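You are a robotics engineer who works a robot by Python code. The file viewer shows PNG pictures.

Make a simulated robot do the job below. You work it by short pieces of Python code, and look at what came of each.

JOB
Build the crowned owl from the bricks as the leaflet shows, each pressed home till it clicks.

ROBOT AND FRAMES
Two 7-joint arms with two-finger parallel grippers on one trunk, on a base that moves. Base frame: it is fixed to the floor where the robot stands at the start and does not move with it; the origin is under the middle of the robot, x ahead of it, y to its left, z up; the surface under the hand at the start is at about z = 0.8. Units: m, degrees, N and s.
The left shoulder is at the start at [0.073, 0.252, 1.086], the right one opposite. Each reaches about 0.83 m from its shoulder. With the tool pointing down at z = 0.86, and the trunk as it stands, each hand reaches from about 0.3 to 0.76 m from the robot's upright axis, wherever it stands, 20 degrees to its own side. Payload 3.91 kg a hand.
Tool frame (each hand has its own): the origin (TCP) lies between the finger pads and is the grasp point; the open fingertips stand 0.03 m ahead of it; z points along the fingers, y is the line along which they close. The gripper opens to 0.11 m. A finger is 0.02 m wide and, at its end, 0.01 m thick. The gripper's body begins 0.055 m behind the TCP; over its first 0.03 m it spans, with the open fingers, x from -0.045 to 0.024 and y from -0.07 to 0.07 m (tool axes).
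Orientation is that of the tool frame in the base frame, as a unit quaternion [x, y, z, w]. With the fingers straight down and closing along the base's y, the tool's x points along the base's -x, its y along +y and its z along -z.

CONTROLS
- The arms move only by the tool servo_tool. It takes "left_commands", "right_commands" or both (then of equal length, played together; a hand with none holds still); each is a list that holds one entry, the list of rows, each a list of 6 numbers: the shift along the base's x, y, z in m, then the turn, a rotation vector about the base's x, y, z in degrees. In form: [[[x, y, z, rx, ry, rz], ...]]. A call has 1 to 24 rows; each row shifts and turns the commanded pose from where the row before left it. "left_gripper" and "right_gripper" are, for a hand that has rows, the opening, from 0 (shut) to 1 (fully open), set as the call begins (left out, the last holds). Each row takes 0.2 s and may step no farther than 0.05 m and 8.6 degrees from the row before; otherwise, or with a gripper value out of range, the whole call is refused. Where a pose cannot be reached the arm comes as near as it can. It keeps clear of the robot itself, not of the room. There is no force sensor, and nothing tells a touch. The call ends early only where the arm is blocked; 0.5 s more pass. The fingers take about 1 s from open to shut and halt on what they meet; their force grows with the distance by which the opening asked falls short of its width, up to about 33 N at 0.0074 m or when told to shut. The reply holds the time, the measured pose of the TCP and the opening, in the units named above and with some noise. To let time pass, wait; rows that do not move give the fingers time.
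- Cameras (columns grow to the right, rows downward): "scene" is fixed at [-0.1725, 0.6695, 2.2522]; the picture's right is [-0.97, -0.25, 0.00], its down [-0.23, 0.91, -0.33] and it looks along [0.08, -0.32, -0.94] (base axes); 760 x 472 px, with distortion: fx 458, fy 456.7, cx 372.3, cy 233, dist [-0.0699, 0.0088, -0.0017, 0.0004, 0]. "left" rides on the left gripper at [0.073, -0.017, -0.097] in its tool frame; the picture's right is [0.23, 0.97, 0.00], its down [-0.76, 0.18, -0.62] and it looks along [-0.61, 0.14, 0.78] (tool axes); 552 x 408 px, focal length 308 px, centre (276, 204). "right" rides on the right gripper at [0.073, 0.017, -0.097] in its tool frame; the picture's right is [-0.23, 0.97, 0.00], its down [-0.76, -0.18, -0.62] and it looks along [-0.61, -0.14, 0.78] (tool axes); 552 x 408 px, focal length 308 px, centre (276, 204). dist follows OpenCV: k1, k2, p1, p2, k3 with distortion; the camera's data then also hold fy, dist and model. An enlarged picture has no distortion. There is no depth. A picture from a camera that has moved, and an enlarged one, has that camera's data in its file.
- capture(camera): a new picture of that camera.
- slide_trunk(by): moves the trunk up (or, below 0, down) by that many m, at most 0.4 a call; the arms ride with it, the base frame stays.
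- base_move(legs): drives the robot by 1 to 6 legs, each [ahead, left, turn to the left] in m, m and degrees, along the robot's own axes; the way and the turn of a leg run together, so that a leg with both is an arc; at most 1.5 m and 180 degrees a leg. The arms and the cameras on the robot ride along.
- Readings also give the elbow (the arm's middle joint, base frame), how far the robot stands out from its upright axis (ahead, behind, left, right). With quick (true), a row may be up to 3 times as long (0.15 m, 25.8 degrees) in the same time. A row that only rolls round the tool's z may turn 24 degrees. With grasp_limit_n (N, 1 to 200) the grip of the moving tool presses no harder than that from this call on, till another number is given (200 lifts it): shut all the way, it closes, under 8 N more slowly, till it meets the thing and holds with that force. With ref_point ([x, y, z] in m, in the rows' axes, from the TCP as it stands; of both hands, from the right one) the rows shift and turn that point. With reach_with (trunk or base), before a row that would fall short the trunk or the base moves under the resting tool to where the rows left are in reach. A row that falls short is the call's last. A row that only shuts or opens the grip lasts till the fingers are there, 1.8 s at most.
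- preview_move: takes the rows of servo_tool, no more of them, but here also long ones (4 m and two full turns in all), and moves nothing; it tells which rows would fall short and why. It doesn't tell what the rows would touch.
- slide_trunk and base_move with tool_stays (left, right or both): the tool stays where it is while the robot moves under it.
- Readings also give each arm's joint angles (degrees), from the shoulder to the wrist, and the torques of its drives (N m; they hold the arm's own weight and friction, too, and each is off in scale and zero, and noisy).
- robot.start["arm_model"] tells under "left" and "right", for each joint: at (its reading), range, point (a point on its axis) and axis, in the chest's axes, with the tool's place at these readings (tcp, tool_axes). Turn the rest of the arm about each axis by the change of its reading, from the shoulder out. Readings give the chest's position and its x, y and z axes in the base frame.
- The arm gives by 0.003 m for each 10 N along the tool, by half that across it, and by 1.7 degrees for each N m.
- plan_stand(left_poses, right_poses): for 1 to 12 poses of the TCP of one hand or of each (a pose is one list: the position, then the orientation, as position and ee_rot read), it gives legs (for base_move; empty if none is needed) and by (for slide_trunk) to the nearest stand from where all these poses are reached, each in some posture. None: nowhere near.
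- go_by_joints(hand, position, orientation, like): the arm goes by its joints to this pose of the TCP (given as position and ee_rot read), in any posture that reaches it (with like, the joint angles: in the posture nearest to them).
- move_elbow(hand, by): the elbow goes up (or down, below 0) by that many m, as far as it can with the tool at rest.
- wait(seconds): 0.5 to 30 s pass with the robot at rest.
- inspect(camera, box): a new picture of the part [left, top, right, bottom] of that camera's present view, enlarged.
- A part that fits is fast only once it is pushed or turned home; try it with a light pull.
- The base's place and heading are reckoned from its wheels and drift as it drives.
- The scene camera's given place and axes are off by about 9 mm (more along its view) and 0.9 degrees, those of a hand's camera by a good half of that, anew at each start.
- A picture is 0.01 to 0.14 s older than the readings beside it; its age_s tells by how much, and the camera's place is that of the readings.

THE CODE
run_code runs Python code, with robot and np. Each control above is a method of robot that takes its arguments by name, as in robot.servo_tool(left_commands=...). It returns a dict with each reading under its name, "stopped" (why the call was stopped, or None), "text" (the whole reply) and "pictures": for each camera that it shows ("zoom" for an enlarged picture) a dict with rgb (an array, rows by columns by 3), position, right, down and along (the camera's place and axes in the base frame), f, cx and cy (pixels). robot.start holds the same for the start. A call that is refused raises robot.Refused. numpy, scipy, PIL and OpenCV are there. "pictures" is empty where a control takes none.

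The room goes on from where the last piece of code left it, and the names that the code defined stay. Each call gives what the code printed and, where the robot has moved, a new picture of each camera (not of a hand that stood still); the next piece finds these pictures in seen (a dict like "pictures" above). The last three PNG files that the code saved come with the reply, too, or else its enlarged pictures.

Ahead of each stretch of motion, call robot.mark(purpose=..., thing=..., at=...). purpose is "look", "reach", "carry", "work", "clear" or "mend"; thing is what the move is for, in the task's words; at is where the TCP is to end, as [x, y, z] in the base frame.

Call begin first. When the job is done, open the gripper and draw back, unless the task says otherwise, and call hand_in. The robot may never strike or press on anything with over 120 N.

Request:
begin()

```text
The code runs in /workdir/runs/start0.
time_s: 0.0
left_position: [0.3442, 0.361, 1.0901]
left_ee_rot: [-0.001, 1.0, 0.0, 0.0]
left_grip_width: 0.1102
left_joint angles: [20.8, 109.4, 38.9, 124.8, -57.8, 100.4, -133.7]
left_joint torques: [9.24, 9.1, 6.87, -3.6, 0.11, 0.02, -0.17]
left_elbow: [0.1181, 0.5613, 1.2094]
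right_position: [0.4317, 0.0277, 1.1247]
right_ee_rot: [0.0, 1.0, 0.001, -0.001]
right_grip_width: 0.1098
right_joint angles: [138.4, 5.2, -70.7, 86.1, -72.7, 111.2, -92.8]
right_joint torques: [16.74, 4.46, 7.49, -1.04, -0.09, 0.0, -0.26]
right_elbow: [0.3883, -0.2548, 1.1965]
trunk travel left (down, up): [-0.35, 0.164]
robot x, y, heading: [-0.0, 0.0001, -0.2]
stands out: [0.483, 0.306, 0.637, 0.321]
chest position: [0.0561, -0.0004, 1.0964]
chest axes: [[0.8595, 0.0, -0.5112], [0.0, 1.0, 0.0], [0.5112, 0.0, 0.8595]]
at 0 s; pictures: scene, right, left
```

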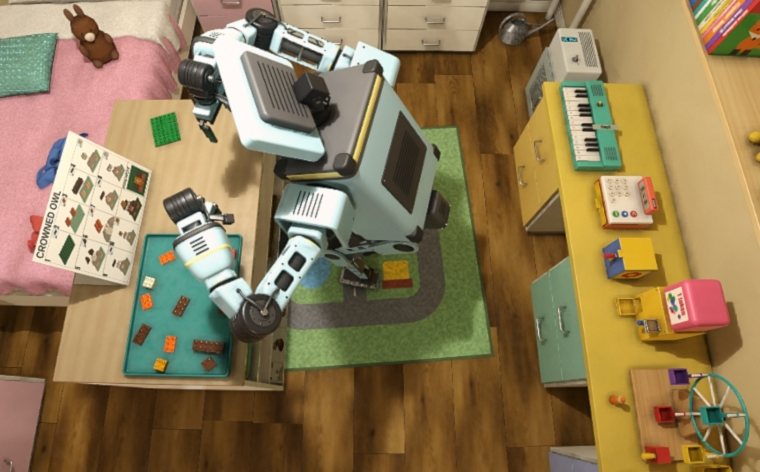

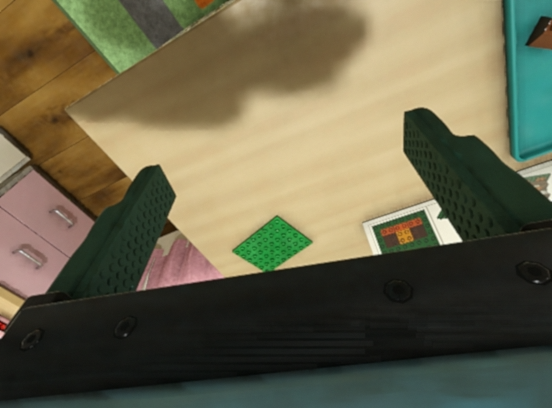

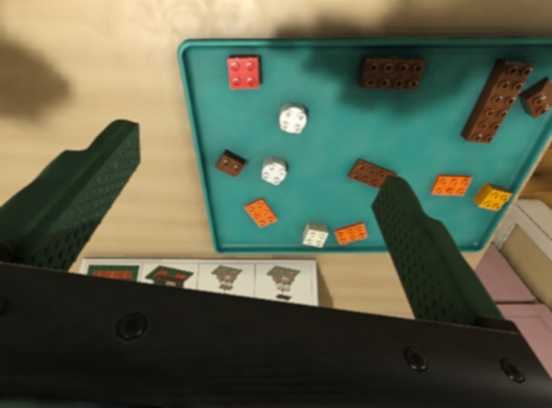

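```python
print(robot.start.keys())
print(robot.start['arm_model'])
from PIL import Image
r=robot.inspect(camera='scene',box=[25,125,165,295])
Image.fromarray(r['pictures']['zoom']['rgb']).save('a.png')
z=r['pictures']['zoom']
print({k:(v if k!='rgb' else v.shape) for k,v in z.items()})
r=robot.inspect(camera='scene',box=[115,225,255,385])
Image.fromarray(r['pictures']['zoom']['rgb']).save('b.png')
r=robot.inspect(camera='scene',box=[125,90,205,170])
Image.fromarray(r['pictures']['zoom']['rgb']).save('c.png')
print(r['text'])
```

```text
dict_keys(['stopped', 'text', 'time_s', 'left_position', 'left_ee_rot', 'left_grip_width', 'left_joint angles', 'left_joint torques', 'left_elbow', 'right_position', 'right_ee_rot', 'right_grip_width', 'right_joint angles', 'right_joint torques', 'right_elbow', 'trunk travel left (down, up)', 'robot x, y, heading', 'stands out', 'chest position', 'chest axes', 'pictures', 'arm_model'])
{'left': {'at': [20.76, 109.38, 38.88, 124.84, -57.8, 100.43, -133.73], 'range': [[-66.0, 170.0], [-23.0, 147.0], [-147.0, 147.0], [2.0, 144.0], [-164.0, 164.0], [-115.0, 115.0], [-172.0, 172.0]], 'point': [[0.02, 0.182, 0.0], [0.02, 0.252, 0.0], [0.0083, 0.3462, 0.031], [-0.0036, 0.5597, 0.1281], [0.0508, 0.5096, 0.1995], [0.1537, 0.3613, 0.3047], [0.1818, 0.3613, 0.2575]], 'axis': [[0.0, -1.0, 0.0], [0.9351, 0.0, 0.3544], [0.1176, -0.9433, -0.3103], [0.8472, 0.2583, -0.4642], [-0.4924, 0.7098, -0.5037], [0.6203, 0.6922, 0.3691], [-0.5114, 0.0, 0.8593]], 'slides': [False, False, False, False, False, False, False], 'tcp': [0.2508, 0.3613, 0.1415], 'tool_axes': [[-0.8593, -0.0012, -0.5114], [-0.001, 1.0, -0.0007], [0.5114, 0.0, -0.8593]]}, 'right': {'at': [138.36, 5.2, -70.67, 86.06, -72.7, 111.17, -92.84], 'range': [[-66.0, 170.0], [-23.0, 147.0], [-147.0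, 147.0], [2.0, 144.0], [-164.0, 164.0], [-115.0, 115.0], [-172.0, 172.0]], 'point': [[0.02, -0.182, 0.0], [0.02, -0.252, 0.0], [0.0861, -0.2611, 0.0743], [0.2345, -0.254, 0.2562], [0.2405, -0.1671, 0.3107], [0.2103, 0.0275, 0.3806], [0.2384, 0.0275, 0.3333]], 'axis': [[0.0, -1.0, 0.0], [0.7473, 0.0, -0.6645], [0.6618, -0.0906, 0.7442], [-0.7251, -0.3297, 0.6046], [-0.1447, 0.9313, 0.3343], [-0.8585, 0.0499, -0.5104], [0.5111, 0.0002, -0.8595]], 'slides': [False, False, False, False, False, False, False], 'tcp': [0.3074, 0.0275, 0.2173], 'tool_axes': [[-0.8595, 0.0002, -0.5111], [0.0001, 1.0, 0.0003], [0.5111, 0.0002, -0.8595]]}}
{'position': array([-0.1725,  0.6695,  2.2522]), 'right': array([-0.969, -0.247,  0.   ]), 'down': array([-0.233 ,  0.9138, -0.3327]), 'along': array([ 0.0822, -0.3224, -0.943 ]), 'f': 1215.1, 'cx': 1115.2, 'cy': 298.9, 'age_s': 0.07, 'rgb': (473, 760, 3)}
5.68 times; it has an f, cx and cy of its own
at 0 s; pictures: a.png, b.png, c.png
```

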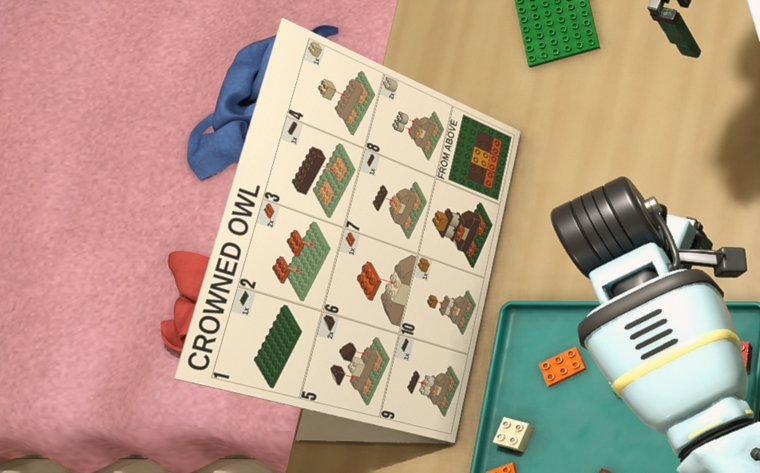

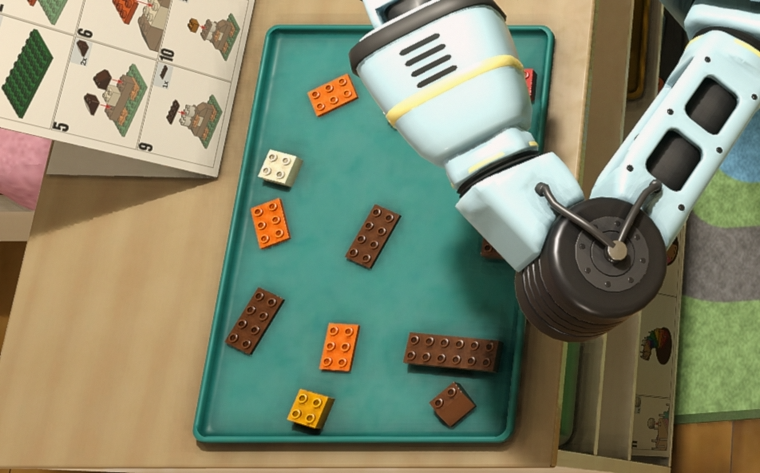

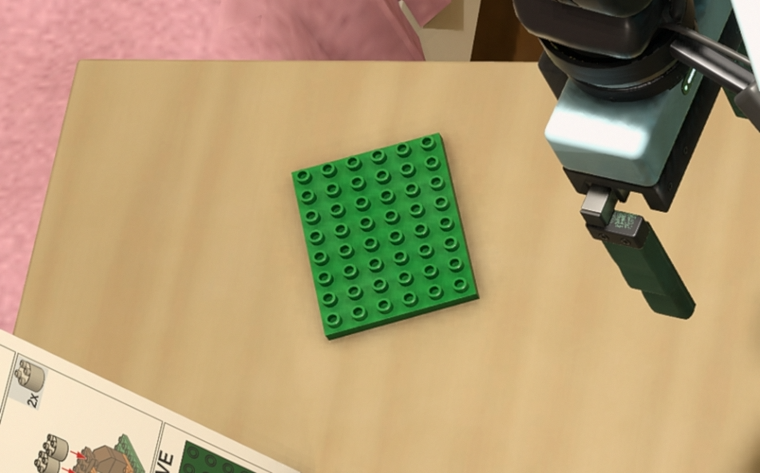

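```python
import cv2
def zoom(cam,box):
    r=robot.inspect(camera=cam,box=list(box))
    return r['pictures']['zoom']
def save(a,n): Image.fromarray(np.asarray(a).astype(np.uint8)).save(n)
def ray(p,u,v):
    d=np.array(p['along'])+np.array(p['right'])*(u-p['cx'])/p['f']+np.array(p['down'])*(v-p['cy'])/p.get('fy',p['f'])
    return d
def hit(p,u,v,z):
    d=ray(p,u,v); o=np.array(p['position']); return o+d*(z-o[2])/d[2]
def proj(p,X):
    X=np.atleast_2d(X)-np.array(p['position'])
    d=X@np.array(p['along'])
    return np.stack([X@np.array(p['right'])/d*p['f']+p['cx'],X@np.array(p['down'])/d*p.get('fy',p['f'])+p['cy']],-1)
z0=zoom('scene',[25,125,165,295])
corn=[(175,378),(281,18),(521,131),(456,443)] # TL,TR,BR,BL of leaflet
zs=[zoom('scene',b) for b in ([30,125,156,203],[30,170,156,248],[30,215,156,293])]
for q in zs: print(q['f'],q['cx'],q['cy'],q['rgb'].shape)
W,H=2100,1500
def to(q,pts):
    return np.array([((u-z0['cx'])/z0['f']*q['f']+q['cx'],(v-z0['cy'])/z0['f']*q['f']+q['cy']) for u,v in pts],np.float32)
acc=np.zeros((H,W,3));wt=np.zeros((H,W,1))
for q in zs:
    M=cv2.getPerspectiveTransform(to(q,corn),np.array([(0,0),(W,0),(W,H),(0,H)],np.float32))
    im=cv2.warpPerspective(q['rgb'],M,(W,H),flags=cv2.INTER_CUBIC)
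    m=np.zeros(q['rgb'].shape[:2],np.float32);m[5:-5,5:-5]=1
    m=cv2.warpPerspective(m,M,(W,H))[...,None]
    acc+=im*m;wt+=m
leaf=(acc/np.maximum(wt,1e-6)).clip(0,255).astype(np.uint8)
save(leaf,'a.png')
```

```text
2526.4 1972.9 630.6 (473, 760, 3)
2541.1 1980.1 372.6 (473, 760, 3)
2532.9 1975.6 111.7 (473, 760, 3)
at 0 s; pictures: none, as the robot has not moved
```

View /workdir/runs/start0/a.png

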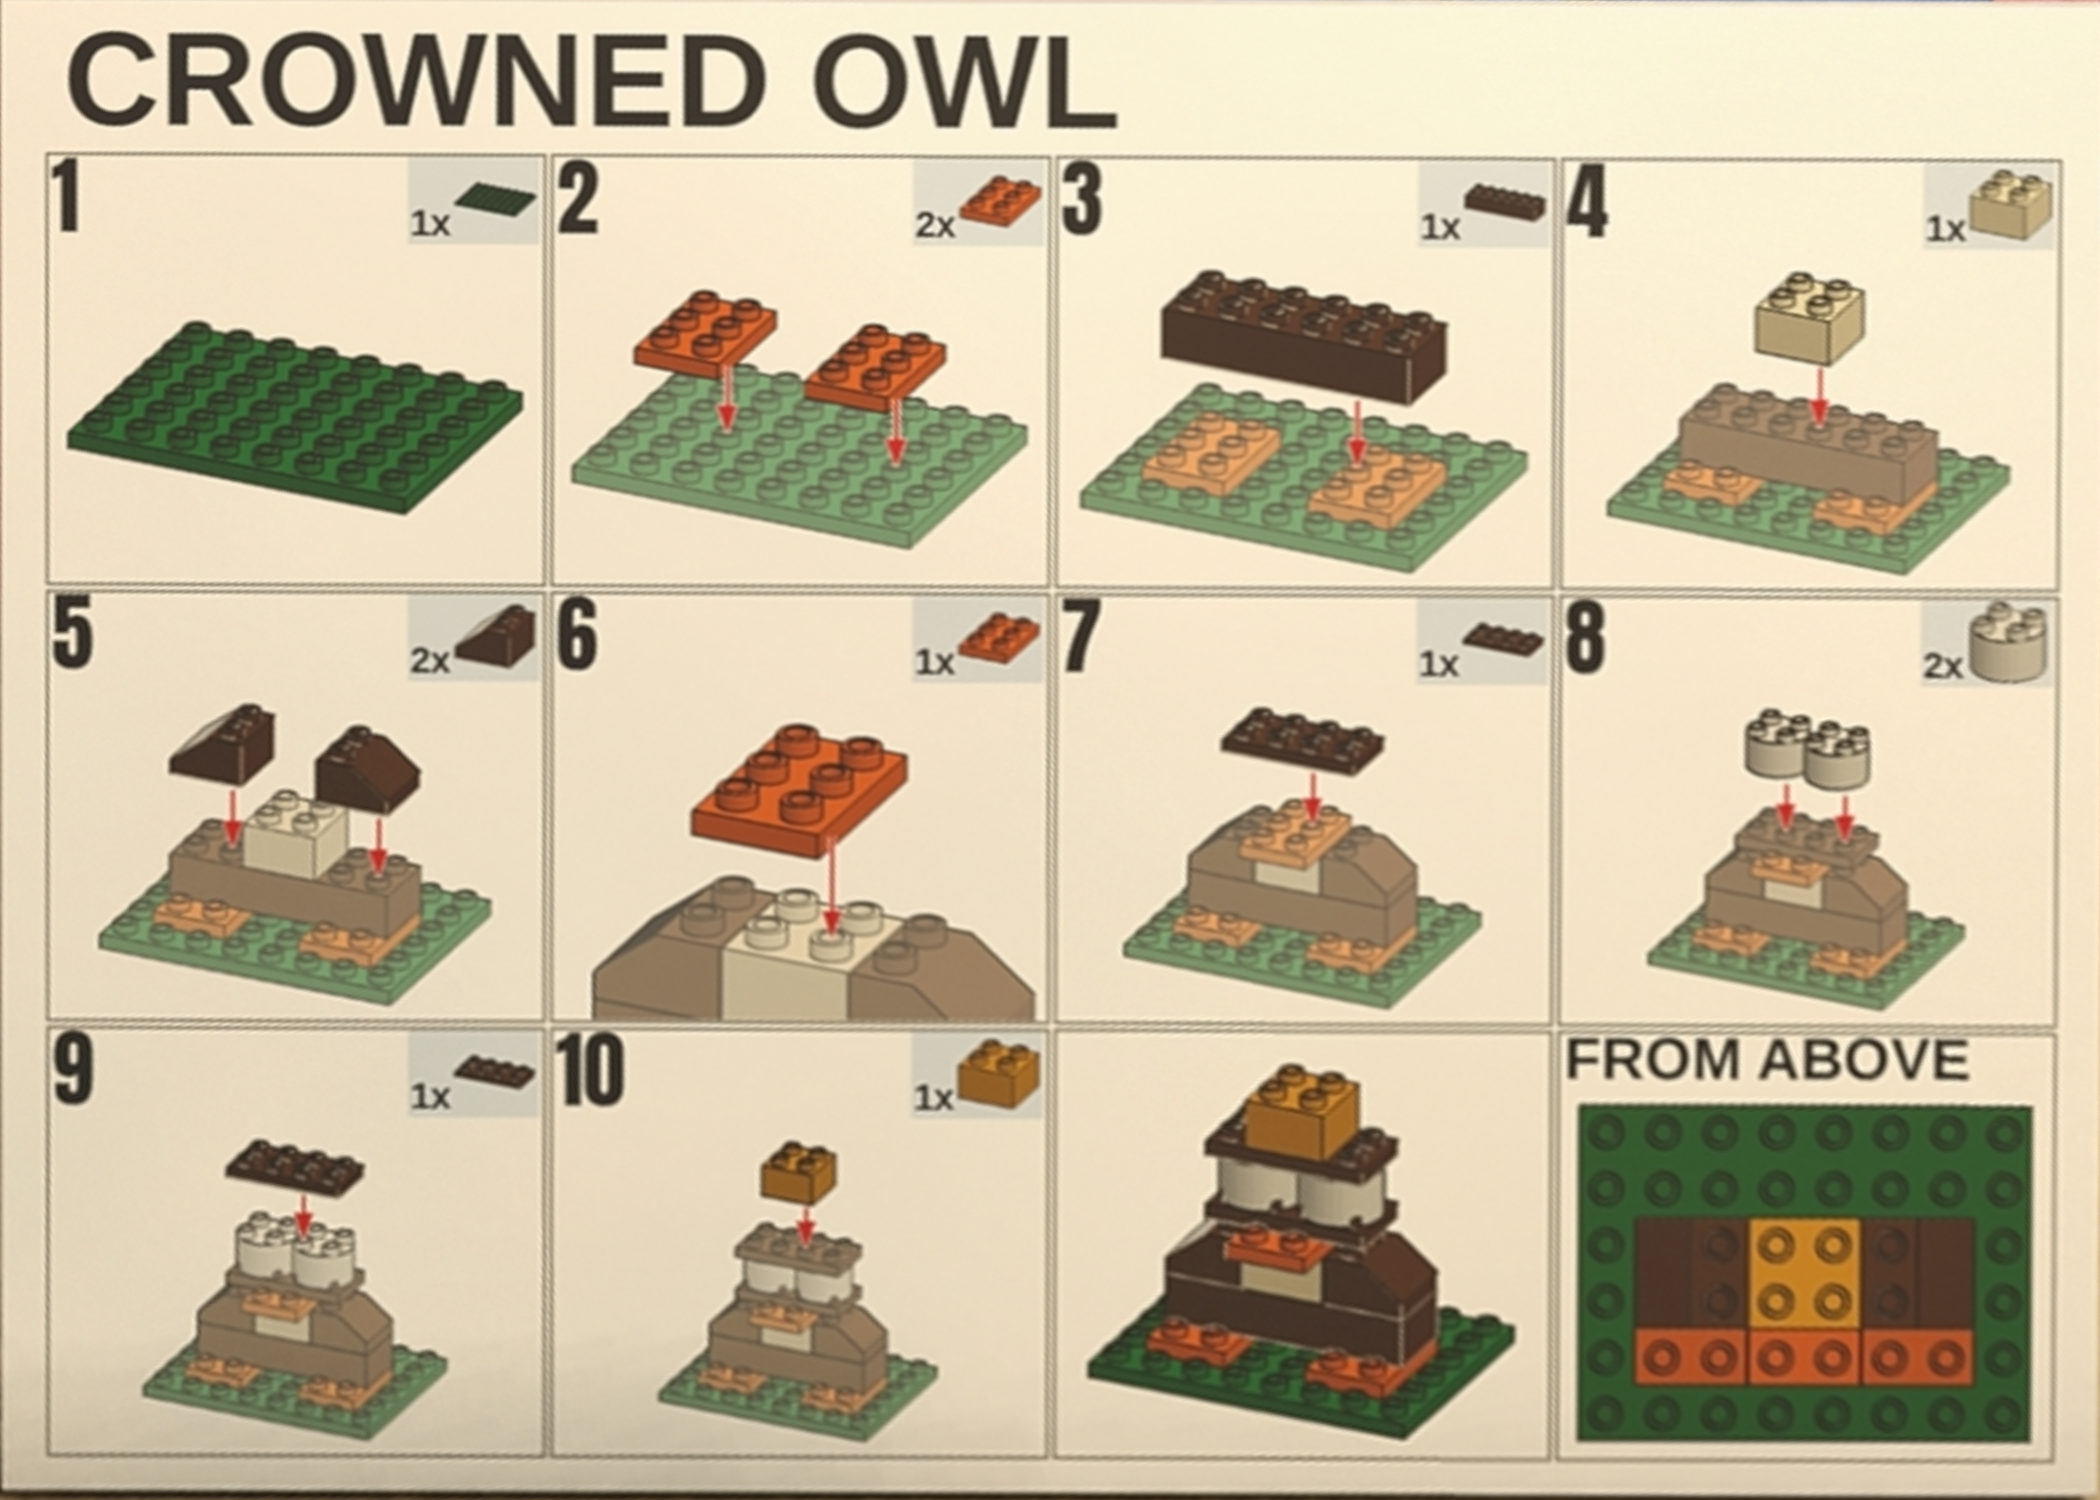

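```python
import os
L0=robot.capture(camera='left')['pictures']['left']
R0=robot.capture(camera='right')['pictures']['right']
S0=robot.capture(camera='scene')['pictures']['scene']
for p in (L0,R0,S0): print({k:(v if k!='rgb' else v.shape) for k,v in p.items()})
zl1=zoom('left',[190,40,380,260]); save(zl1['rgb'],'l1.png')
zl2=zoom('left',[340,40,552,260]); save(zl2['rgb'],'l2.png')
zr1=zoom('right',[220,200,325,285]); save(zr1['rgb'],'r1.png')
```

```text
{'position': array([0.2721, 0.344 , 1.1866]), 'right': array([-0.2275,  0.9738, -0.0015]), 'down': array([0.7603, 0.1785, 0.6245]), 'along': array([ 0.6083,  0.1409, -0.781 ]), 'f': 307.7, 'cx': 276.0, 'cy': 204.0, 'age_s': 0.044, 'rgb': (408, 552, 3)}
{'position': array([0.3589, 0.0441, 1.2236]), 'right': array([ 2.266e-01,  9.740e-01, -7.000e-04]), 'down': array([ 0.7631, -0.1771,  0.6215]), 'along': array([ 0.6052, -0.1414, -0.7834]), 'f': 307.7, 'cx': 276.0, 'cy': 204.0, 'age_s': 0.049, 'rgb': (408, 552, 3)}
{'position': array([-0.1725,  0.6695,  2.2522]), 'right': array([-0.969, -0.247,  0.   ]), 'down': array([-0.233 ,  0.9138, -0.3327]), 'along': array([ 0.0822, -0.3224, -0.943 ]), 'f': 458.0, 'cx': 372.3, 'cy': 233.0, 'fy': 456.7, 'dist': array([-0.0699,  0.0088, -0.0017,  0.0004,  0.    ]), 'model': 'radial', 'age_s': 0.07, 'rgb': (472, 760, 3)}
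at 0 s; pictures: l1.png, l2.png, r1.png
```

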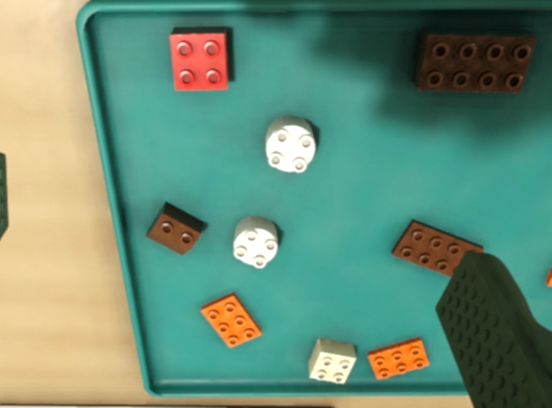

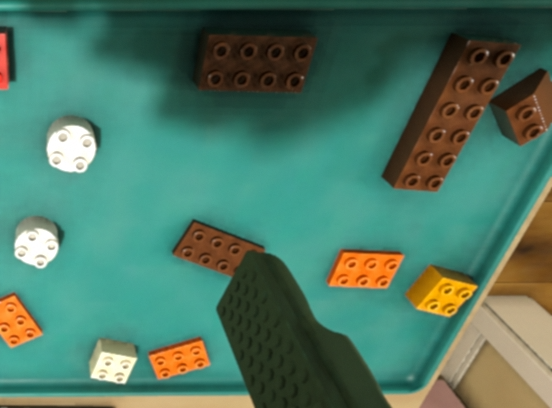

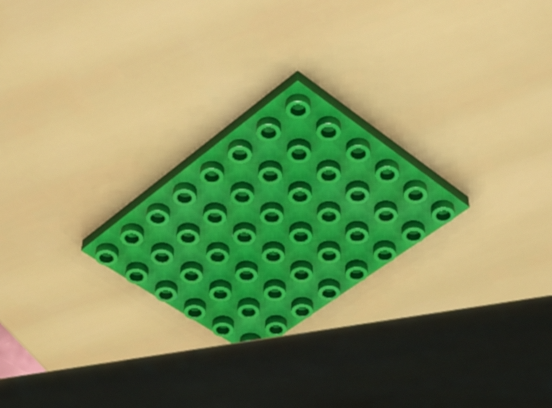

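```python
zb=zoom('scene',[125,90,205,170]); save(zb['rgb'],'s1.png')
zt=zoom('scene',[115,225,255,385])
def tri(obs):
    A=np.zeros((3,3));b=np.zeros(3)
    for p,u,v in obs:
        d=ray(p,u,v);d/=np.linalg.norm(d);M=np.eye(3)-np.outer(d,d);A+=M;b+=M@np.array(p['position'])
    X=np.linalg.solve(A,b)
    res=[np.linalg.norm(np.cross(ray(p,u,v)/np.linalg.norm(ray(p,u,v)),X-p['position'])) for p,u,v in obs]
    return X,np.round(res,4)
for uv in [(303,176),(427,142),(461,285),(333,318)]: print('scene',hit(zb,*uv,0.81).round(4))
for uv in [(297,104),(443,210),(106,254)]: print('right',hit(zr1,*uv,0.81).round(4))
print(tri([(zb,461,285),(zr1,297,104)]),tri([(zb,427,142),(zr1,106,254)]),tri([(zb,333,318),(zr1,443,210)]))
print('tan',tri([(zt,279,165),(zl1,332,366)]))
print('or1',tri([(zt,332,94),(zl1,232,320)]))
print('or2',tri([(zt,269,222),(zl1,399,359)]))
print('or3',tri([(zt,339,346),(zl2,366,270)]))
print('yel',tri([(zt,309,406),(zl2,446,295)]))
print('2x6',tri([(zt,451,351),(zl2,456,120)]))
```

```text
scene [ 0.8647 -0.0565  0.81  ]
scene [ 0.7972 -0.1002  0.81  ]
scene [ 0.7348 -0.0064  0.81  ]
scene [0.804  0.0359 0.81  ]
right [ 0.7183 -0.0382  0.81  ]
right [0.7864 0.0057 0.81  ]
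right [ 0.7806 -0.1328  0.81  ]
(array([ 0.80052297, -0.05570982,  0.71086002]), array([0.0034, 0.0034])) (array([ 0.86632825, -0.16146103,  0.71718067]), array([0.0107, 0.0107])) (array([0.85589643, 0.00139251, 0.73855086]), array([0.0037, 0.0037]))
tan (array([0.64914578, 0.51295388, 0.77012129]), array([0.0082, 0.0082]))
or1 (array([0.64498771, 0.40910424, 0.73038498]), array([0.0098, 0.0098]))
or2 (array([0.63600687, 0.57938895, 0.76008459]), array([0.0052, 0.0052]))
or3 (array([0.49185115, 0.69139308, 0.77222426]), array([0.0007, 0.0007]))
yel (array([0.48915725, 0.75766795, 0.7924916 ]), array([0.0008, 0.0008]))
2x6 (array([0.35703383, 0.66472761, 0.79224306]), array([0.0059, 0.0059]))
at 0 s; pictures: s1.png
```

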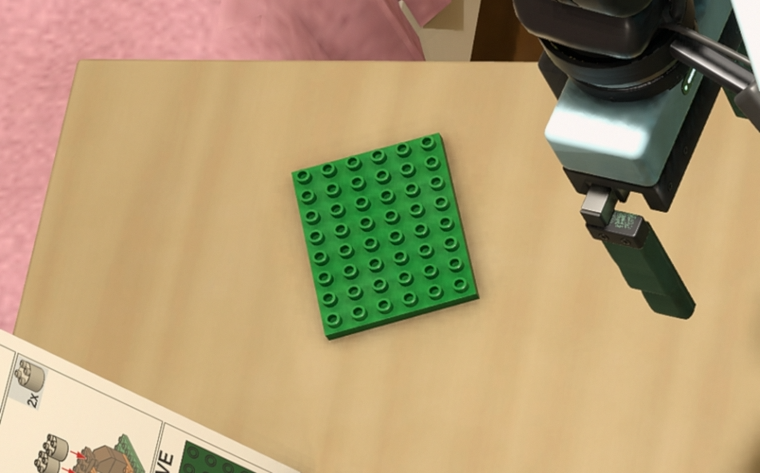

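```python
za=zoom('scene',[180,80,500,400]); save(za['rgb'],'s2.png')
zc=zoom('scene',[220,190,400,330]); save(zc['rgb'],'s3.png')
for uv in [(70,107),(237,0)]: print('table edge right cam',hit(R0,*uv,0.80).round(3))
print(hit(R0,225,277,0.8))
for n,uv in dict(trayNR=(181,41),trayFR=(216,252),trayFL=(484,250),trayN=(550,39)).items(): print(n,hit(L0,*uv,0.815).round(3))
B={}
for n,p,uv,z in [('red',zl1,(198,61),.826),('w1',zl1,(290,150),.826),('w2',zl1,(255,248),.826),('sl1',zl1,(174,233),.826),('or1',zl1,(232,320),.813),('tan',zl1,(332,366),.826),('or2',zl1,(399,359),.813),('b24',zl2,(257,65),.826),('p1',zl2,(218,250),.813),('or3',zl2,(366,270),.813),('yel',zl2,(446,295),.826),('b26',zl2,(456,120),.826),('sl2',zl2,(531,122),.826)]:
    B[n]=hit(p,*uv,z); print(n,B[n].round(3))
for n,uv,z in [('tan',(279,165),.826),('or1',(332,94),.813),('or2',(269,222),.813),('or3',(339,346),.813),('yel',(309,406),.826),('b26',(451,351),.826),('p1',(374,236),.813),('p2',(255,320),.813)]:
    print('scene',n,hit(zt,*uv,z).round(3))
```

```text
table edge right cam [ 0.451 -0.275  0.8  ]
table edge right cam [ 0.384 -0.008  0.8  ]
[ 0.85767909 -0.18564366  0.8       ]
trayNR [0.364 0.259 0.815]
trayFR [0.692 0.333 0.815]
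trayFL [0.579 0.79  0.815]
trayN [0.271 0.647 0.815]
red [0.378 0.33  0.826]
w1 [0.42  0.399 0.826]
w2 [0.501 0.394 0.826]
sl1 [0.502 0.333 0.826]
or1 [0.585 0.393 0.813]
tan [0.607 0.488 0.826]
or2 [0.596 0.549 0.813]
b24 [0.342 0.495 0.826]
p1 [0.479 0.534 0.813]
or3 [0.47  0.657 0.813]
yel [0.47  0.722 0.826]
b26 [0.344 0.635 0.826]
sl2 [0.335 0.683 0.826]
scene tan [0.611 0.523 0.826]
scene or1 [0.593 0.43  0.813]
scene or2 [0.602 0.585 0.813]
scene or3 [0.474 0.691 0.813]
scene yel [0.475 0.756 0.826]
scene b26 [0.351 0.666 0.826]
scene p1 [0.483 0.571 0.813]
scene p2 [0.573 0.688 0.813]
at 0 s; pictures: s2.png, s3.png
```

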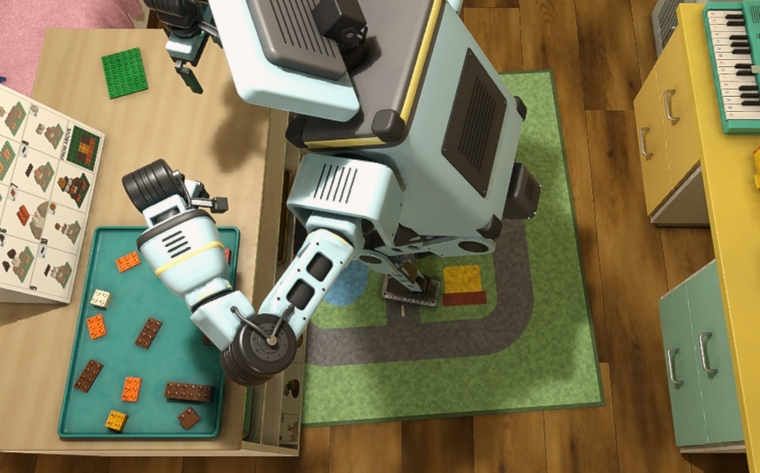

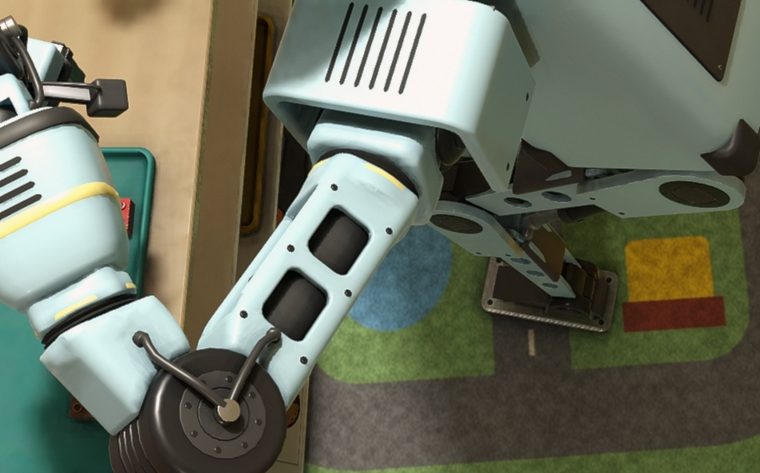

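```python
def ortho(p,c,half,z,res=0.0005,yaw=0):
    # top view: image up = +x' , image left = +y'
    hx,hy=half
    nx,ny=int(2*hx/res),int(2*hy/res)
    a=hx-(np.arange(nx)+.5)*res; b=hy-(np.arange(ny)+.5)*res
    A,Bm=np.meshgrid(a,b,indexing='ij')
    cs,sn=np.cos(np.radians(yaw)),np.sin(np.radians(yaw))
    X=np.stack([c[0]+A*cs-Bm*sn,c[1]+A*sn+Bm*cs,np.full_like(A,z)],-1).reshape(-1,3)
    uv=proj(p,X).reshape(nx,ny,2).astype(np.float32)
    return cv2.remap(p['rgb'],uv[...,0],uv[...,1],cv2.INTER_CUBIC)
o1=ortho(zl1,(0.48,0.53),(0.2,0.27),0.82); o2=ortho(zl2,(0.48,0.53),(0.2,0.27),0.82)
o=np.where(o1.sum(-1,keepdims=True)>0,o1,o2)
save(o,'o1.png')
save(ortho(zt,(0.485,0.565),(0.2,0.27),0.82),'o2.png')
```

```text
at 0 s; pictures: o1.png, o2.png
```

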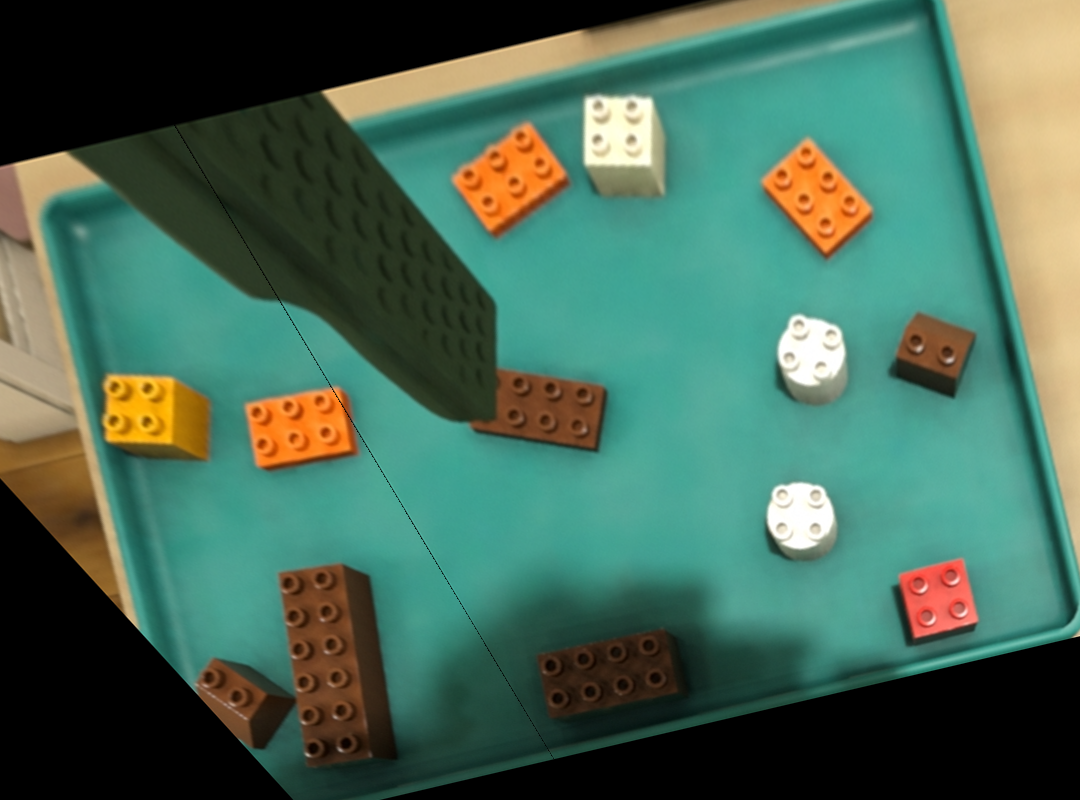

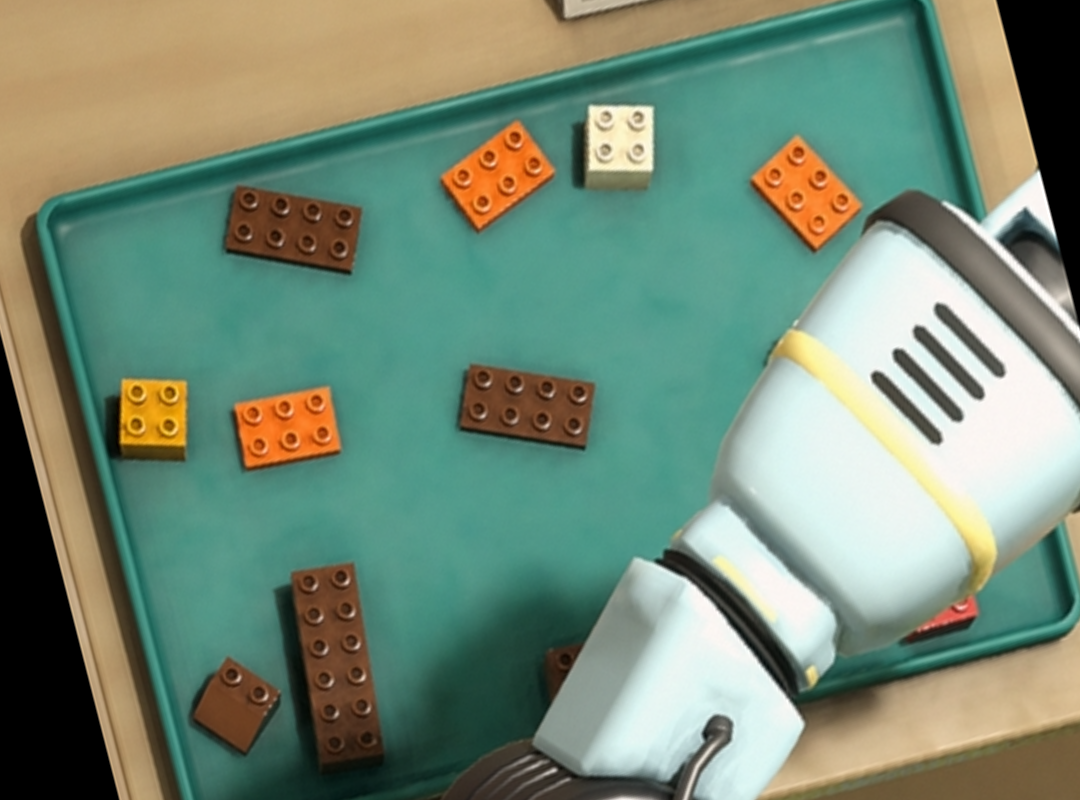

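```python
from scipy.spatial.transform import Rotation as Rot
def Rdown(psi): return Rot.from_euler('z',psi,degrees=True)*Rot.from_matrix(np.diag([-1.,1,-1]))
def pose(x,y,z,psi): return [x,y,z]+list(Rdown(psi).as_quat())
P=[pose(.785,-.063,.845,-57),pose(.785,-.063,.95,-57),pose(.80,-.09,.845,-57),pose(.585,.397,.84,-47),pose(.594,.55,.84,37),pose(.468,.656,.84,10),pose(.348,.632,.84,10),pose(.33,.68,.84,-35),pose(.567,.652,.84,-10),pose(.472,.72,.84,0),pose(.505,.333,.84,-20),pose(.42,.4,.84,0)]
r=robot.plan_stand(left_poses=P); print(r['text'])
r=robot.plan_stand(left_poses=P[:3]); print(r['text'])
r=robot.plan_stand(right_poses=P[:3]); print(r['text'])
r=robot.plan_stand(left_poses=P[3:]); print(r['text'])
for uv in [(521,131),(456,443),(175,378),(281,18)]:
    print(hit(z0,*uv,0.8).round(3),hit(z0,*uv,1.05).round(3))
print(hit(L0,318,262,0.8),hit(L0,82,260,0.8),hit(R0,362,222,0.8))
```

```text
legs: [[0.075, 0.0, 0.0], [0.0, 0.0, -30.0]]
by: -0.1
legs: [[0.15, -0.3, 0.0], [0.0, 0.0, -15.0]]
by: 0.0
legs: [[0.075, 0.0, 0.0], [0.0, 0.0, 60.0]]
by: 0.0
legs: [[0.0, 0.15, 0.0], [0.0, 0.0, -15.0]]
by: 0.0
[0.78  0.139 0.8  ] [0.616 0.23  1.05 ]
[0.685 0.551 0.8  ] [0.538 0.572 1.05 ]
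[1.057 0.561 0.8  ] [0.845 0.58  1.05 ]
[1.171 0.059 0.8  ] [0.94  0.164 1.05 ]
[0.6919537  0.52315381 0.8       ] [0.78848066 0.08840507 0.8       ] [0.76318874 0.11239067 0.8       ]
at 0 s; pictures: scene
```

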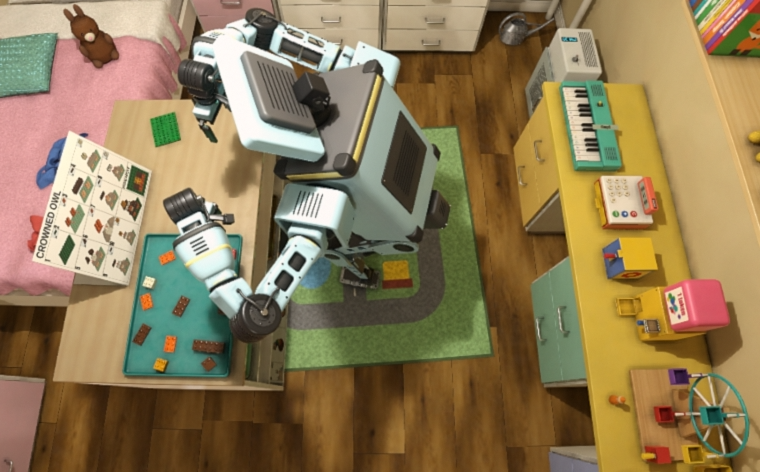

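```python
def hity(p,u,v,y):
    d=ray(p,u,v); o=np.array(p['position']); return o+d*(y-o[1])/d[1]
for uv in [(487,258),(617,272),(612,331),(482,308)]: print('foot',hit(zc,*uv,0.02).round(3))
for y in (0.15,0.18,0.21,0.24):
    print(y,'knee',hity(zc,455,220,y).round(3),hity(zc,425,215,y).round(3),'hip',hity(zc,693,195,y).round(3),'ankle',hity(zc,570,290,y).round(3))
AM=robot.start['arm_model']
def fk(q,hand='left'):
    m=AM[hand];R=np.eye(3);t=np.zeros(3);pts=[]
    for i in range(7):
        p=np.array(m['point'][i]);a=np.array(m['axis'][i]);a=a/np.linalg.norm(a)
        pts.append(R@p+t)
        Ri=Rot.from_rotvec(a*np.radians(q[i]-m['at'][i])).as_matrix()
        t=R@(p-Ri@p)+t;R=R@Ri
    return R@np.array(m['tcp'])+t,R@np.array(m['tool_axes']).T,pts
CP=np.array(robot.start['chest position']);CA=np.array(robot.start['chest axes']).T
p,R,pts=fk(AM['left']['at']);print(CP+CA@p,(CA@R).round(2),CP+CA@pts[3])
from scipy.optimize import least_squares
def ik(X,Rt,q0,cp,ca,hand='left',marg=4):
    rng=np.array(AM[hand]['range']);lo=rng[:,0]+marg;hi=rng[:,1]-marg
    Xc=ca.T@(np.array(X)-cp);Rc=ca.T@Rt
    def f(q):
        p,R,_=fk(q,hand);return np.r_[(p-Xc)*1000,Rot.from_matrix(R@Rc.T).as_rotvec()*300,(q-q0)*0.003]
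    s=least_squares(f,np.clip(q0,lo+.01,hi-.01),bounds=(lo,hi))
    return s.x,np.linalg.norm(s.fun[:6])
T={'pl':(.785,-.063,.845,-57),'plR':(.80,-.10,.84,-57),'plH':(.785,-.063,.97,-57),'plU':(.785,-.063,.9,33),'or1':(.585,.397,.84,-47),'or2':(.594,.55,.84,-53),'or3':(.468,.656,.84,10),'b26':(.348,.632,.84,10),'sl2':(.33,.68,.84,-35),'p2':(.567,.652,.84,-10),'yel':(.472,.72,.84,0),'sl1':(.505,.333,.84,-20),'w1':(.42,.4,.84,0)}
for O,h in [((.081,-.022),-30),((.04,.033),-45)]:
    Rh=Rot.from_euler('z',h,degrees=True).as_matrix();cp=Rh@CP+np.r_[O,0];ca=Rh@CA
    print(O,h)
    q=np.array(AM['left']['at'])
    for n,t in T.items():
        qq,e=ik(t[:3],Rdown(t[3]).as_matrix(),q,cp,ca)
        print(n,qq.round(),round(e,2),(cp+ca@fk(qq)[2][3]).round(2))
```

```text
foot [0.128 0.122 0.02 ]
foot [-0.067  0.094  0.02 ]
foot [-0.082  0.184  0.02 ]
foot [0.115 0.198 0.02 ]
0.15 knee [0.146 0.15  0.298] [0.189 0.15  0.286] hip [-0.157  0.15   0.646] ankle [-0.009  0.15   0.068]
0.18 knee [0.128 0.18  0.411] [0.168 0.18  0.4  ] hip [-0.158  0.18   0.739] ankle [-0.019  0.18   0.194]
0.21 knee [0.11  0.21  0.524] [0.148 0.21  0.513] hip [-0.159  0.21   0.832] ankle [-0.028  0.21   0.32 ]
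0.24 knee [0.091 0.24  0.637] [0.127 0.24  0.627] hip [-0.16   0.24   0.925] ankle [-0.038  0.24   0.446]
[0.3439974  0.3609     1.08981029] [[-1. -0.  0.]
 [-0.  1.  0.]
 [-0. -0. -1.]] [0.11849052 0.5593     1.20834227]
(0.081, -0.022) -30
pl [ -59.  139.   80.   77.  -90.   80. -168.] 29.77 [0.6  0.2  1.08]
plR [ -61.  143.   83.   72.  -92.   80. -168.] 39.11 [0.6  0.17 1.07]
plH [ -54.  138.   94.   77.  -90.   97. -168.] 32.8 [0.6  0.2  1.11]
plU [-44. 143.  63.  69. -72.  78. -90.] 0.0 [0.6  0.18 1.15]
or1 [ -62.   65.   76.  129. -109.   81. -168.] 108.95 [0.33 0.49 1.08]
or2 [ -62.   60.   63.  119. -130.   66. -168.] 216.58 [0.3  0.49 1.08]
or3 [ -62.   42.   78.   97.  -99.   76. -168.] 92.94 [0.2  0.49 1.09]
b26 [ -62.   26.   76.  112. -104.   76. -168.] 105.17 [0.11 0.45 1.09]
sl2 [ -33.  104.  -97.   81. -100.  -73. -160.] 0.0 [0.48 0.42 1.11]
p2 [ -62.   54.   76.   97. -107.   72. -168.] 145.8 [0.26 0.49 1.09]
yel [ -62.   44.   74.   95. -108.   69. -168.] 159.13 [0.21 0.49 1.09]
sl1 [ -28.   44.   66.  136. -107.  104. -168.] 0.0 [0.24 0.47 0.96]
w1 [ -38.   24.   78.  137. -106.  102. -168.] 0.0 [0.12 0.43 0.97]
(0.04, 0.033) -45
pl [ -58.  124.   79.   77.  -90.   80. -168.] 30.12 [0.6  0.2  1.08]
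plR [ -59.  130.   80.   70.  -90.   79. -168.] 38.46 [0.6  0.16 1.08]
plH [ -52.  123.   92.   77.  -90.   97. -168.] 33.18 [0.6  0.2  1.11]
plU [-30. 136.  34.  69. -56.  68. -94.] 0.0 [0.59 0.15 1.19]
or1 [ -62.   50.   76.  129. -109.   80. -168.] 108.45 [0.33 0.49 1.09]
or2 [ -62.   45.   62.  118. -131.   65. -168.] 215.35 [0.3  0.49 1.08]
or3 [-39. 103. -93.  77. -98. -75. -98.] 0.0 [0.53 0.36 1.1 ]
b26 [  60.  134. -143.   93. -160.  -36.  -86.] 0.0 [0.36 0.43 1.26]
sl2 [  59.  133. -143.   90. -160.  -36. -130.] 39.85 [0.36 0.43 1.26]
p2 [ -62.   39.   75.   97. -106.   71. -168.] 145.36 [0.27 0.49 1.09]
yel [-62.  90. -75.  53. -98. -80. -98.] 0.0 [0.48 0.42 1.08]
sl1 [ -34.   31.   75.  136. -107.  104. -168.] 0.0 [0.24 0.47 0.96]
w1 [ -39.   10.   83.  137. -106.  102. -168.] 0.0 [0.12 0.43 0.97]
at 0 s; pictures: none, as the robot has not moved
```

```python
T={'or1':(.585,.397,.84,132),'pl':(.785,-.063,.845,123),'plR':(.80,-.10,.84,123),'plH':(.785,-.063,.97,123),'plU':(.785,-.063,.9,33),'or2':(.594,.55,.84,127),'or3':(.468,.656,.84,190),'b26':(.348,.632,.84,190),'sl2':(.33,.68,.84,145),'p2':(.567,.652,.84,170),'yel':(.472,.72,.84,90),'sl1':(.505,.333,.84,160),'w1':(.42,.4,.84,90)}
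for O,h in [((.081,-.022),-30),((.05,.02),-40),((.11,-.06),-20)]:
    Rh=Rot.from_euler('z',h,degrees=True).as_matrix();cp=Rh@CP+np.r_[O,0];ca=Rh@CA
    print(O,h,'shoulder',(cp+ca@np.array([.02,.252,0])).round(3))
    kn=Rh@np.array([.19,.2,0])+np.r_[O,0]; print('knee clearance',.3705-kn[:2]@[.97,.243])
    q=np.array(AM['left']['at']);q[6]=0
    for n,t in T.items():
        qq,e=ik(t[:3],Rdown(t[3]).as_matrix(),q,cp,ca)
        print(n,qq.round(),round(e,2),(cp+ca@fk(qq)[2][3]).round(2))
```

```text
(0.081, -0.022) -30 shoulder [0.27  0.159 1.086]
knee clearance 0.021663683458604255
or1 [ -21.   52.   65.  114. -108.  104.  -29.] 0.0 [0.29 0.47 0.96]
pl [-51. 143.  65.  68. -76.  74.   1.] 0.0 [0.6  0.17 1.11]
plR [-62. 143.  85.  67. -90.  81.   3.] 23.54 [0.6  0.17 1.07]
plH [-40. 143.  67.  68. -72.  86.  -0.] 0.0 [0.59 0.18 1.17]
plU [-44. 143.  63.  69. -72.  78. -90.] 0.0 [0.6  0.18 1.15]
or2 [ -28.   55.   74.   86. -108.   99.  -61.] 0.0 [0.3  0.48 0.99]
or3 [ -41.   43.   85.   77. -105.   95.  -19.] 0.0 [0.21 0.48 1.01]
b26 [ -45.   24.   88.   94. -102.   94.  -23.] 0.0 [0.11 0.44 1.02]
sl2 [-52.  28.  85.  81. -96.  87. -76.] 0.0 [0.12 0.45 1.05]
p2 [ -33.   59.   79.   63. -107.   94.  -38.] 0.0 [0.31 0.48 1.02]
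yel [ -49.   54.   82.   54.  -95.   87. -132.] 0.0 [0.27 0.49 1.05]
sl1 [ -22.   41.   64.  136. -109.  110.   10.] 0.0 [0.24 0.46 0.94]
w1 [ -38.   24.   78.  137. -106.  102.  -78.] 0.0 [0.12 0.44 0.97]
(0.05, 0.02) -40 shoulder [0.268 0.166 1.086]
knee clearance 0.043704956857628874
or1 [ -26.   44.   72.  115. -109.  105.  -28.] 0.0 [0.29 0.47 0.96]
pl [-40. 140.  41.  67. -59.  65.  -4.] 0.0 [0.59 0.15 1.15]
plR [-53. 143.  62.  54. -71.  74.  -4.] 0.0 [0.6  0.12 1.1 ]
plH [-28. 140.  42.  66. -57.  78.  -5.] 0.0 [0.58 0.16 1.21]
plU [-37. 137.  48.  68. -64.  73. -92.] 0.0 [0.59 0.17 1.17]
or2 [ -36.   47.   81.   87. -106.   97.  -59.] 0.0 [0.29 0.49 1.  ]
or3 [ -47.   34.   86.   79. -101.   91.  -17.] 0.0 [0.21 0.49 1.03]
b26 [-38. 104. -95.  95. -94. -75.  60.] 0.0 [0.52 0.39 1.11]
sl2 [-62.  96. -78.  82. -91. -81.  18.] 0.0 [0.49 0.42 1.08]
p2 [ -43.   50.   84.   64. -102.   91.  -35.] 0.0 [0.3  0.49 1.03]
yel [ -54.   43.   82.   56.  -91.   84. -130.] 0.0 [0.26 0.5  1.06]
sl1 [ -25.   34.   70.  136. -109.  111.   11.] 0.0 [0.24 0.46 0.93]
w1 [ -41.   16.   81.  138. -105.  101.  -76.] 0.0 [0.12 0.45 0.98]
(0.11, -0.06) -20 shoulder [0.265 0.151 1.086]
knee clearance 0.008964750831128299
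or1 [ -15.   62.   54.  112. -106.  101.  -29.] 0.0 [0.29 0.47 0.98]
pl [-62. 143.  86.  78. -91.  81.   4.] 30.64 [0.59 0.22 1.07]
plR [-62. 143.  85.  79. -92.  77.   6.] 64.13 [0.59 0.22 1.07]
plH [-52. 143.  90.  78. -85.  92.   4.] 32.0 [0.59 0.22 1.12]
plU [-59. 143.  90.  78. -90.  87. -86.] 28.7 [0.59 0.22 1.09]
or2 [ -18.   65.   62.   83. -107.   97.  -62.] 0.0 [0.3  0.47 1.  ]
or3 [ -32.   54.   79.   74. -109.   97.  -22.] 0.0 [0.22 0.47 1.  ]
b26 [ -40.   35.   86.   91. -105.   97.  -24.] 0.0 [0.11 0.44 1.  ]
sl2 [ -47.   39.   85.   78. -100.   91.  -78.] 0.0 [0.12 0.45 1.03]
p2 [ -20.   69.   65.   59. -108.   94.  -40.] 0.0 [0.31 0.47 1.02]
yel [ -37.   65.   77.   49. -102.   90. -135.] 0.0 [0.28 0.48 1.04]
sl1 [ -18.   51.   56.  134. -108.  107.    9.] 0.0 [0.23 0.45 0.95]
w1 [ -34.   34.   73.  136. -106.  103.  -79.] 0.0 [0.12 0.43 0.97]
at 0 s; pictures: none, as the robot has not moved
```

```python
rng=np.array(AM['left']['range'])
def ikm(X,Rt,q0,cp,ca):
    lo=rng[:,0]+.5;hi=rng[:,1]-.5
    Xc=ca.T@(np.array(X)-cp);Rc=ca.T@Rt
    def f(q):
        p,R,_=fk(q);m=np.minimum(q-rng[:,0],rng[:,1]-q)
        return np.r_[(p-Xc)*1000,Rot.from_matrix(R@Rc.T).as_rotvec()*300,np.maximum(0,25-m)*0.02,(q-q0)*0.001]
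    s=least_squares(f,np.clip(q0,lo+.01,hi-.01),bounds=(lo,hi))
    q=s.x
    return q,np.linalg.norm(s.fun[:6]),np.minimum(q-rng[:,0],rng[:,1]-q).min()
T['yel']=(.472,.72,.84,180);T['w1']=(.42,.4,.84,180)
for O,h in [((.06,.015),-42),((.075,0.0),-42),((.05,.02),-48),((.06,0.0),-48),((.08,-.02),-36),((.04,.02),-55)]:
    Rh=Rot.from_euler('z',h,degrees=True).as_matrix();cp=Rh@CP+np.r_[O,0];ca=Rh@CA
    kn=Rh@np.array([.19,.16,0])+np.r_[O,0]
    print(O,h,'shoulder',(cp+ca@np.array([.02,.252,0])).round(3),'knee clearance',round(.3705-kn[:2]@[.97,.243],3))
    out=[]
    for n,t in T.items():
        q=np.array([-30,135,40,68,-60,70,0.]) if n.startswith('pl') else np.array([-35,45,80,85,-105,95,-30.])
        qq,e,m=ikm(t[:3],Rdown(t[3]).as_matrix(),q,cp,ca)
        out.append(f"{n}:{m:.0f}/{qq[3]:.0f}"+('!' if e>1 else ''))
    print('  ',' '.join(out))
```

```text
(0.06, 0.015) -42 shoulder [0.283 0.153 1.086] knee clearance 0.07
   or1:22/116 pl:17/73 plR:9/62 plH:19/73 plU:19/74 or2:22/86 or3:21/77 b26:20/92 sl2:20/79 p2:23/63 yel:22/53 sl1:7/137 w1:6/138
(0.075, 0.0) -42 shoulder [0.298 0.138 1.086] knee clearance 0.059
   or1:21/116 pl:21/80 plR:13/70 plH:23/79 plU:23/81 or2:22/86 or3:21/74 b26:20/89 sl2:21/75 p2:23/61 yel:22/47 sl1:7/137 w1:8/136
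(0.05, 0.02) -48 shoulder [0.286 0.134 1.086] knee clearance 0.087
   or1:21/113 pl:25/77 plR:18/67 plH:25/76 plU:25/78 or2:22/83 or3:21/71 b26:20/87 sl2:20/73 p2:22/57 yel:22/43 sl1:9/135 w1:9/135
(0.06, 0.0) -48 shoulder [0.296 0.114 1.086] knee clearance 0.082
   or1:21/112 pl:25/82 plR:22/73 plH:25/81 plU:28/83 or2:22/79 or3:21/65 b26:20/82 sl2:20/66 p2:22/50 yel:23/30 sl1:10/134 w1:12/132
(0.08, -0.02) -36 shoulder [0.287 0.14  1.086] knee clearance 0.053
   or1:22/115 pl:14/76 plR:6/66 plH:16/76 plU:15/77 or2:23/84 or3:22/73 b26:21/89 sl2:21/75 p2:24/59 yel:23/47 sl1:8/136 w1:8/136
(0.04, 0.02) -55 shoulder [0.288 0.104 1.086] knee clearance 0.11
   or1:21/109 pl:33/81 plR:26/72 plH:31/80 plU:37/81 or2:21/75 or3:21/61 b26:20/78 sl2:20/62 p2:22/43 yel:9/11! sl1:13/131 w1:15/129
at 0 s; pictures: none, as the robot has not moved
```

```python
robot.mark(purpose='reach',thing='orange 2x3 plate (first foot); stand for tray and base plate',at=[0.554,0.006,1.09])
r=robot.base_move(legs=[[0.047,0.034,-47]])
print(r['text'])
```

```text
time_s: 2.5
left_position: [0.5533, 0.0057, 1.0884]
left_ee_rot: [0.4, 0.917, 0.0, 0.0]
left_grip_width: 0.1102
left_joint angles: [20.7, 109.4, 38.9, 124.8, -57.8, 100.4, -133.7]
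left_joint torques: [9.9, 8.19, 7.02, -3.44, 0.11, -0.05, -0.15]
left_elbow: [0.5462, 0.302, 1.2095]
right_position: [0.3677, -0.2865, 1.1257]
right_ee_rot: [0.401, 0.916, 0.001, 0.0]
right_grip_width: 0.1098
right_joint angles: [138.3, 5.2, -70.7, 86.1, -72.7, 111.2, -92.8]
right_joint torques: [17.18, 4.3, 7.01, -1.48, -0.09, 0.04, -0.34]
right_elbow: [0.1321, -0.4475, 1.1935]
trunk travel left (down, up): [-0.35, 0.164]
robot x, y, heading: [0.0513, 0.0124, -47.1]
stands out: [0.483, 0.306, 0.637, 0.321]
chest position: [0.092, -0.0291, 1.0969]
chest axes: [[0.5842, -0.6304, -0.5112], [0.7335, 0.6797, 0.0], [0.3474, -0.3749, 0.8595]]
at 3 s; pictures: scene, right, left
```

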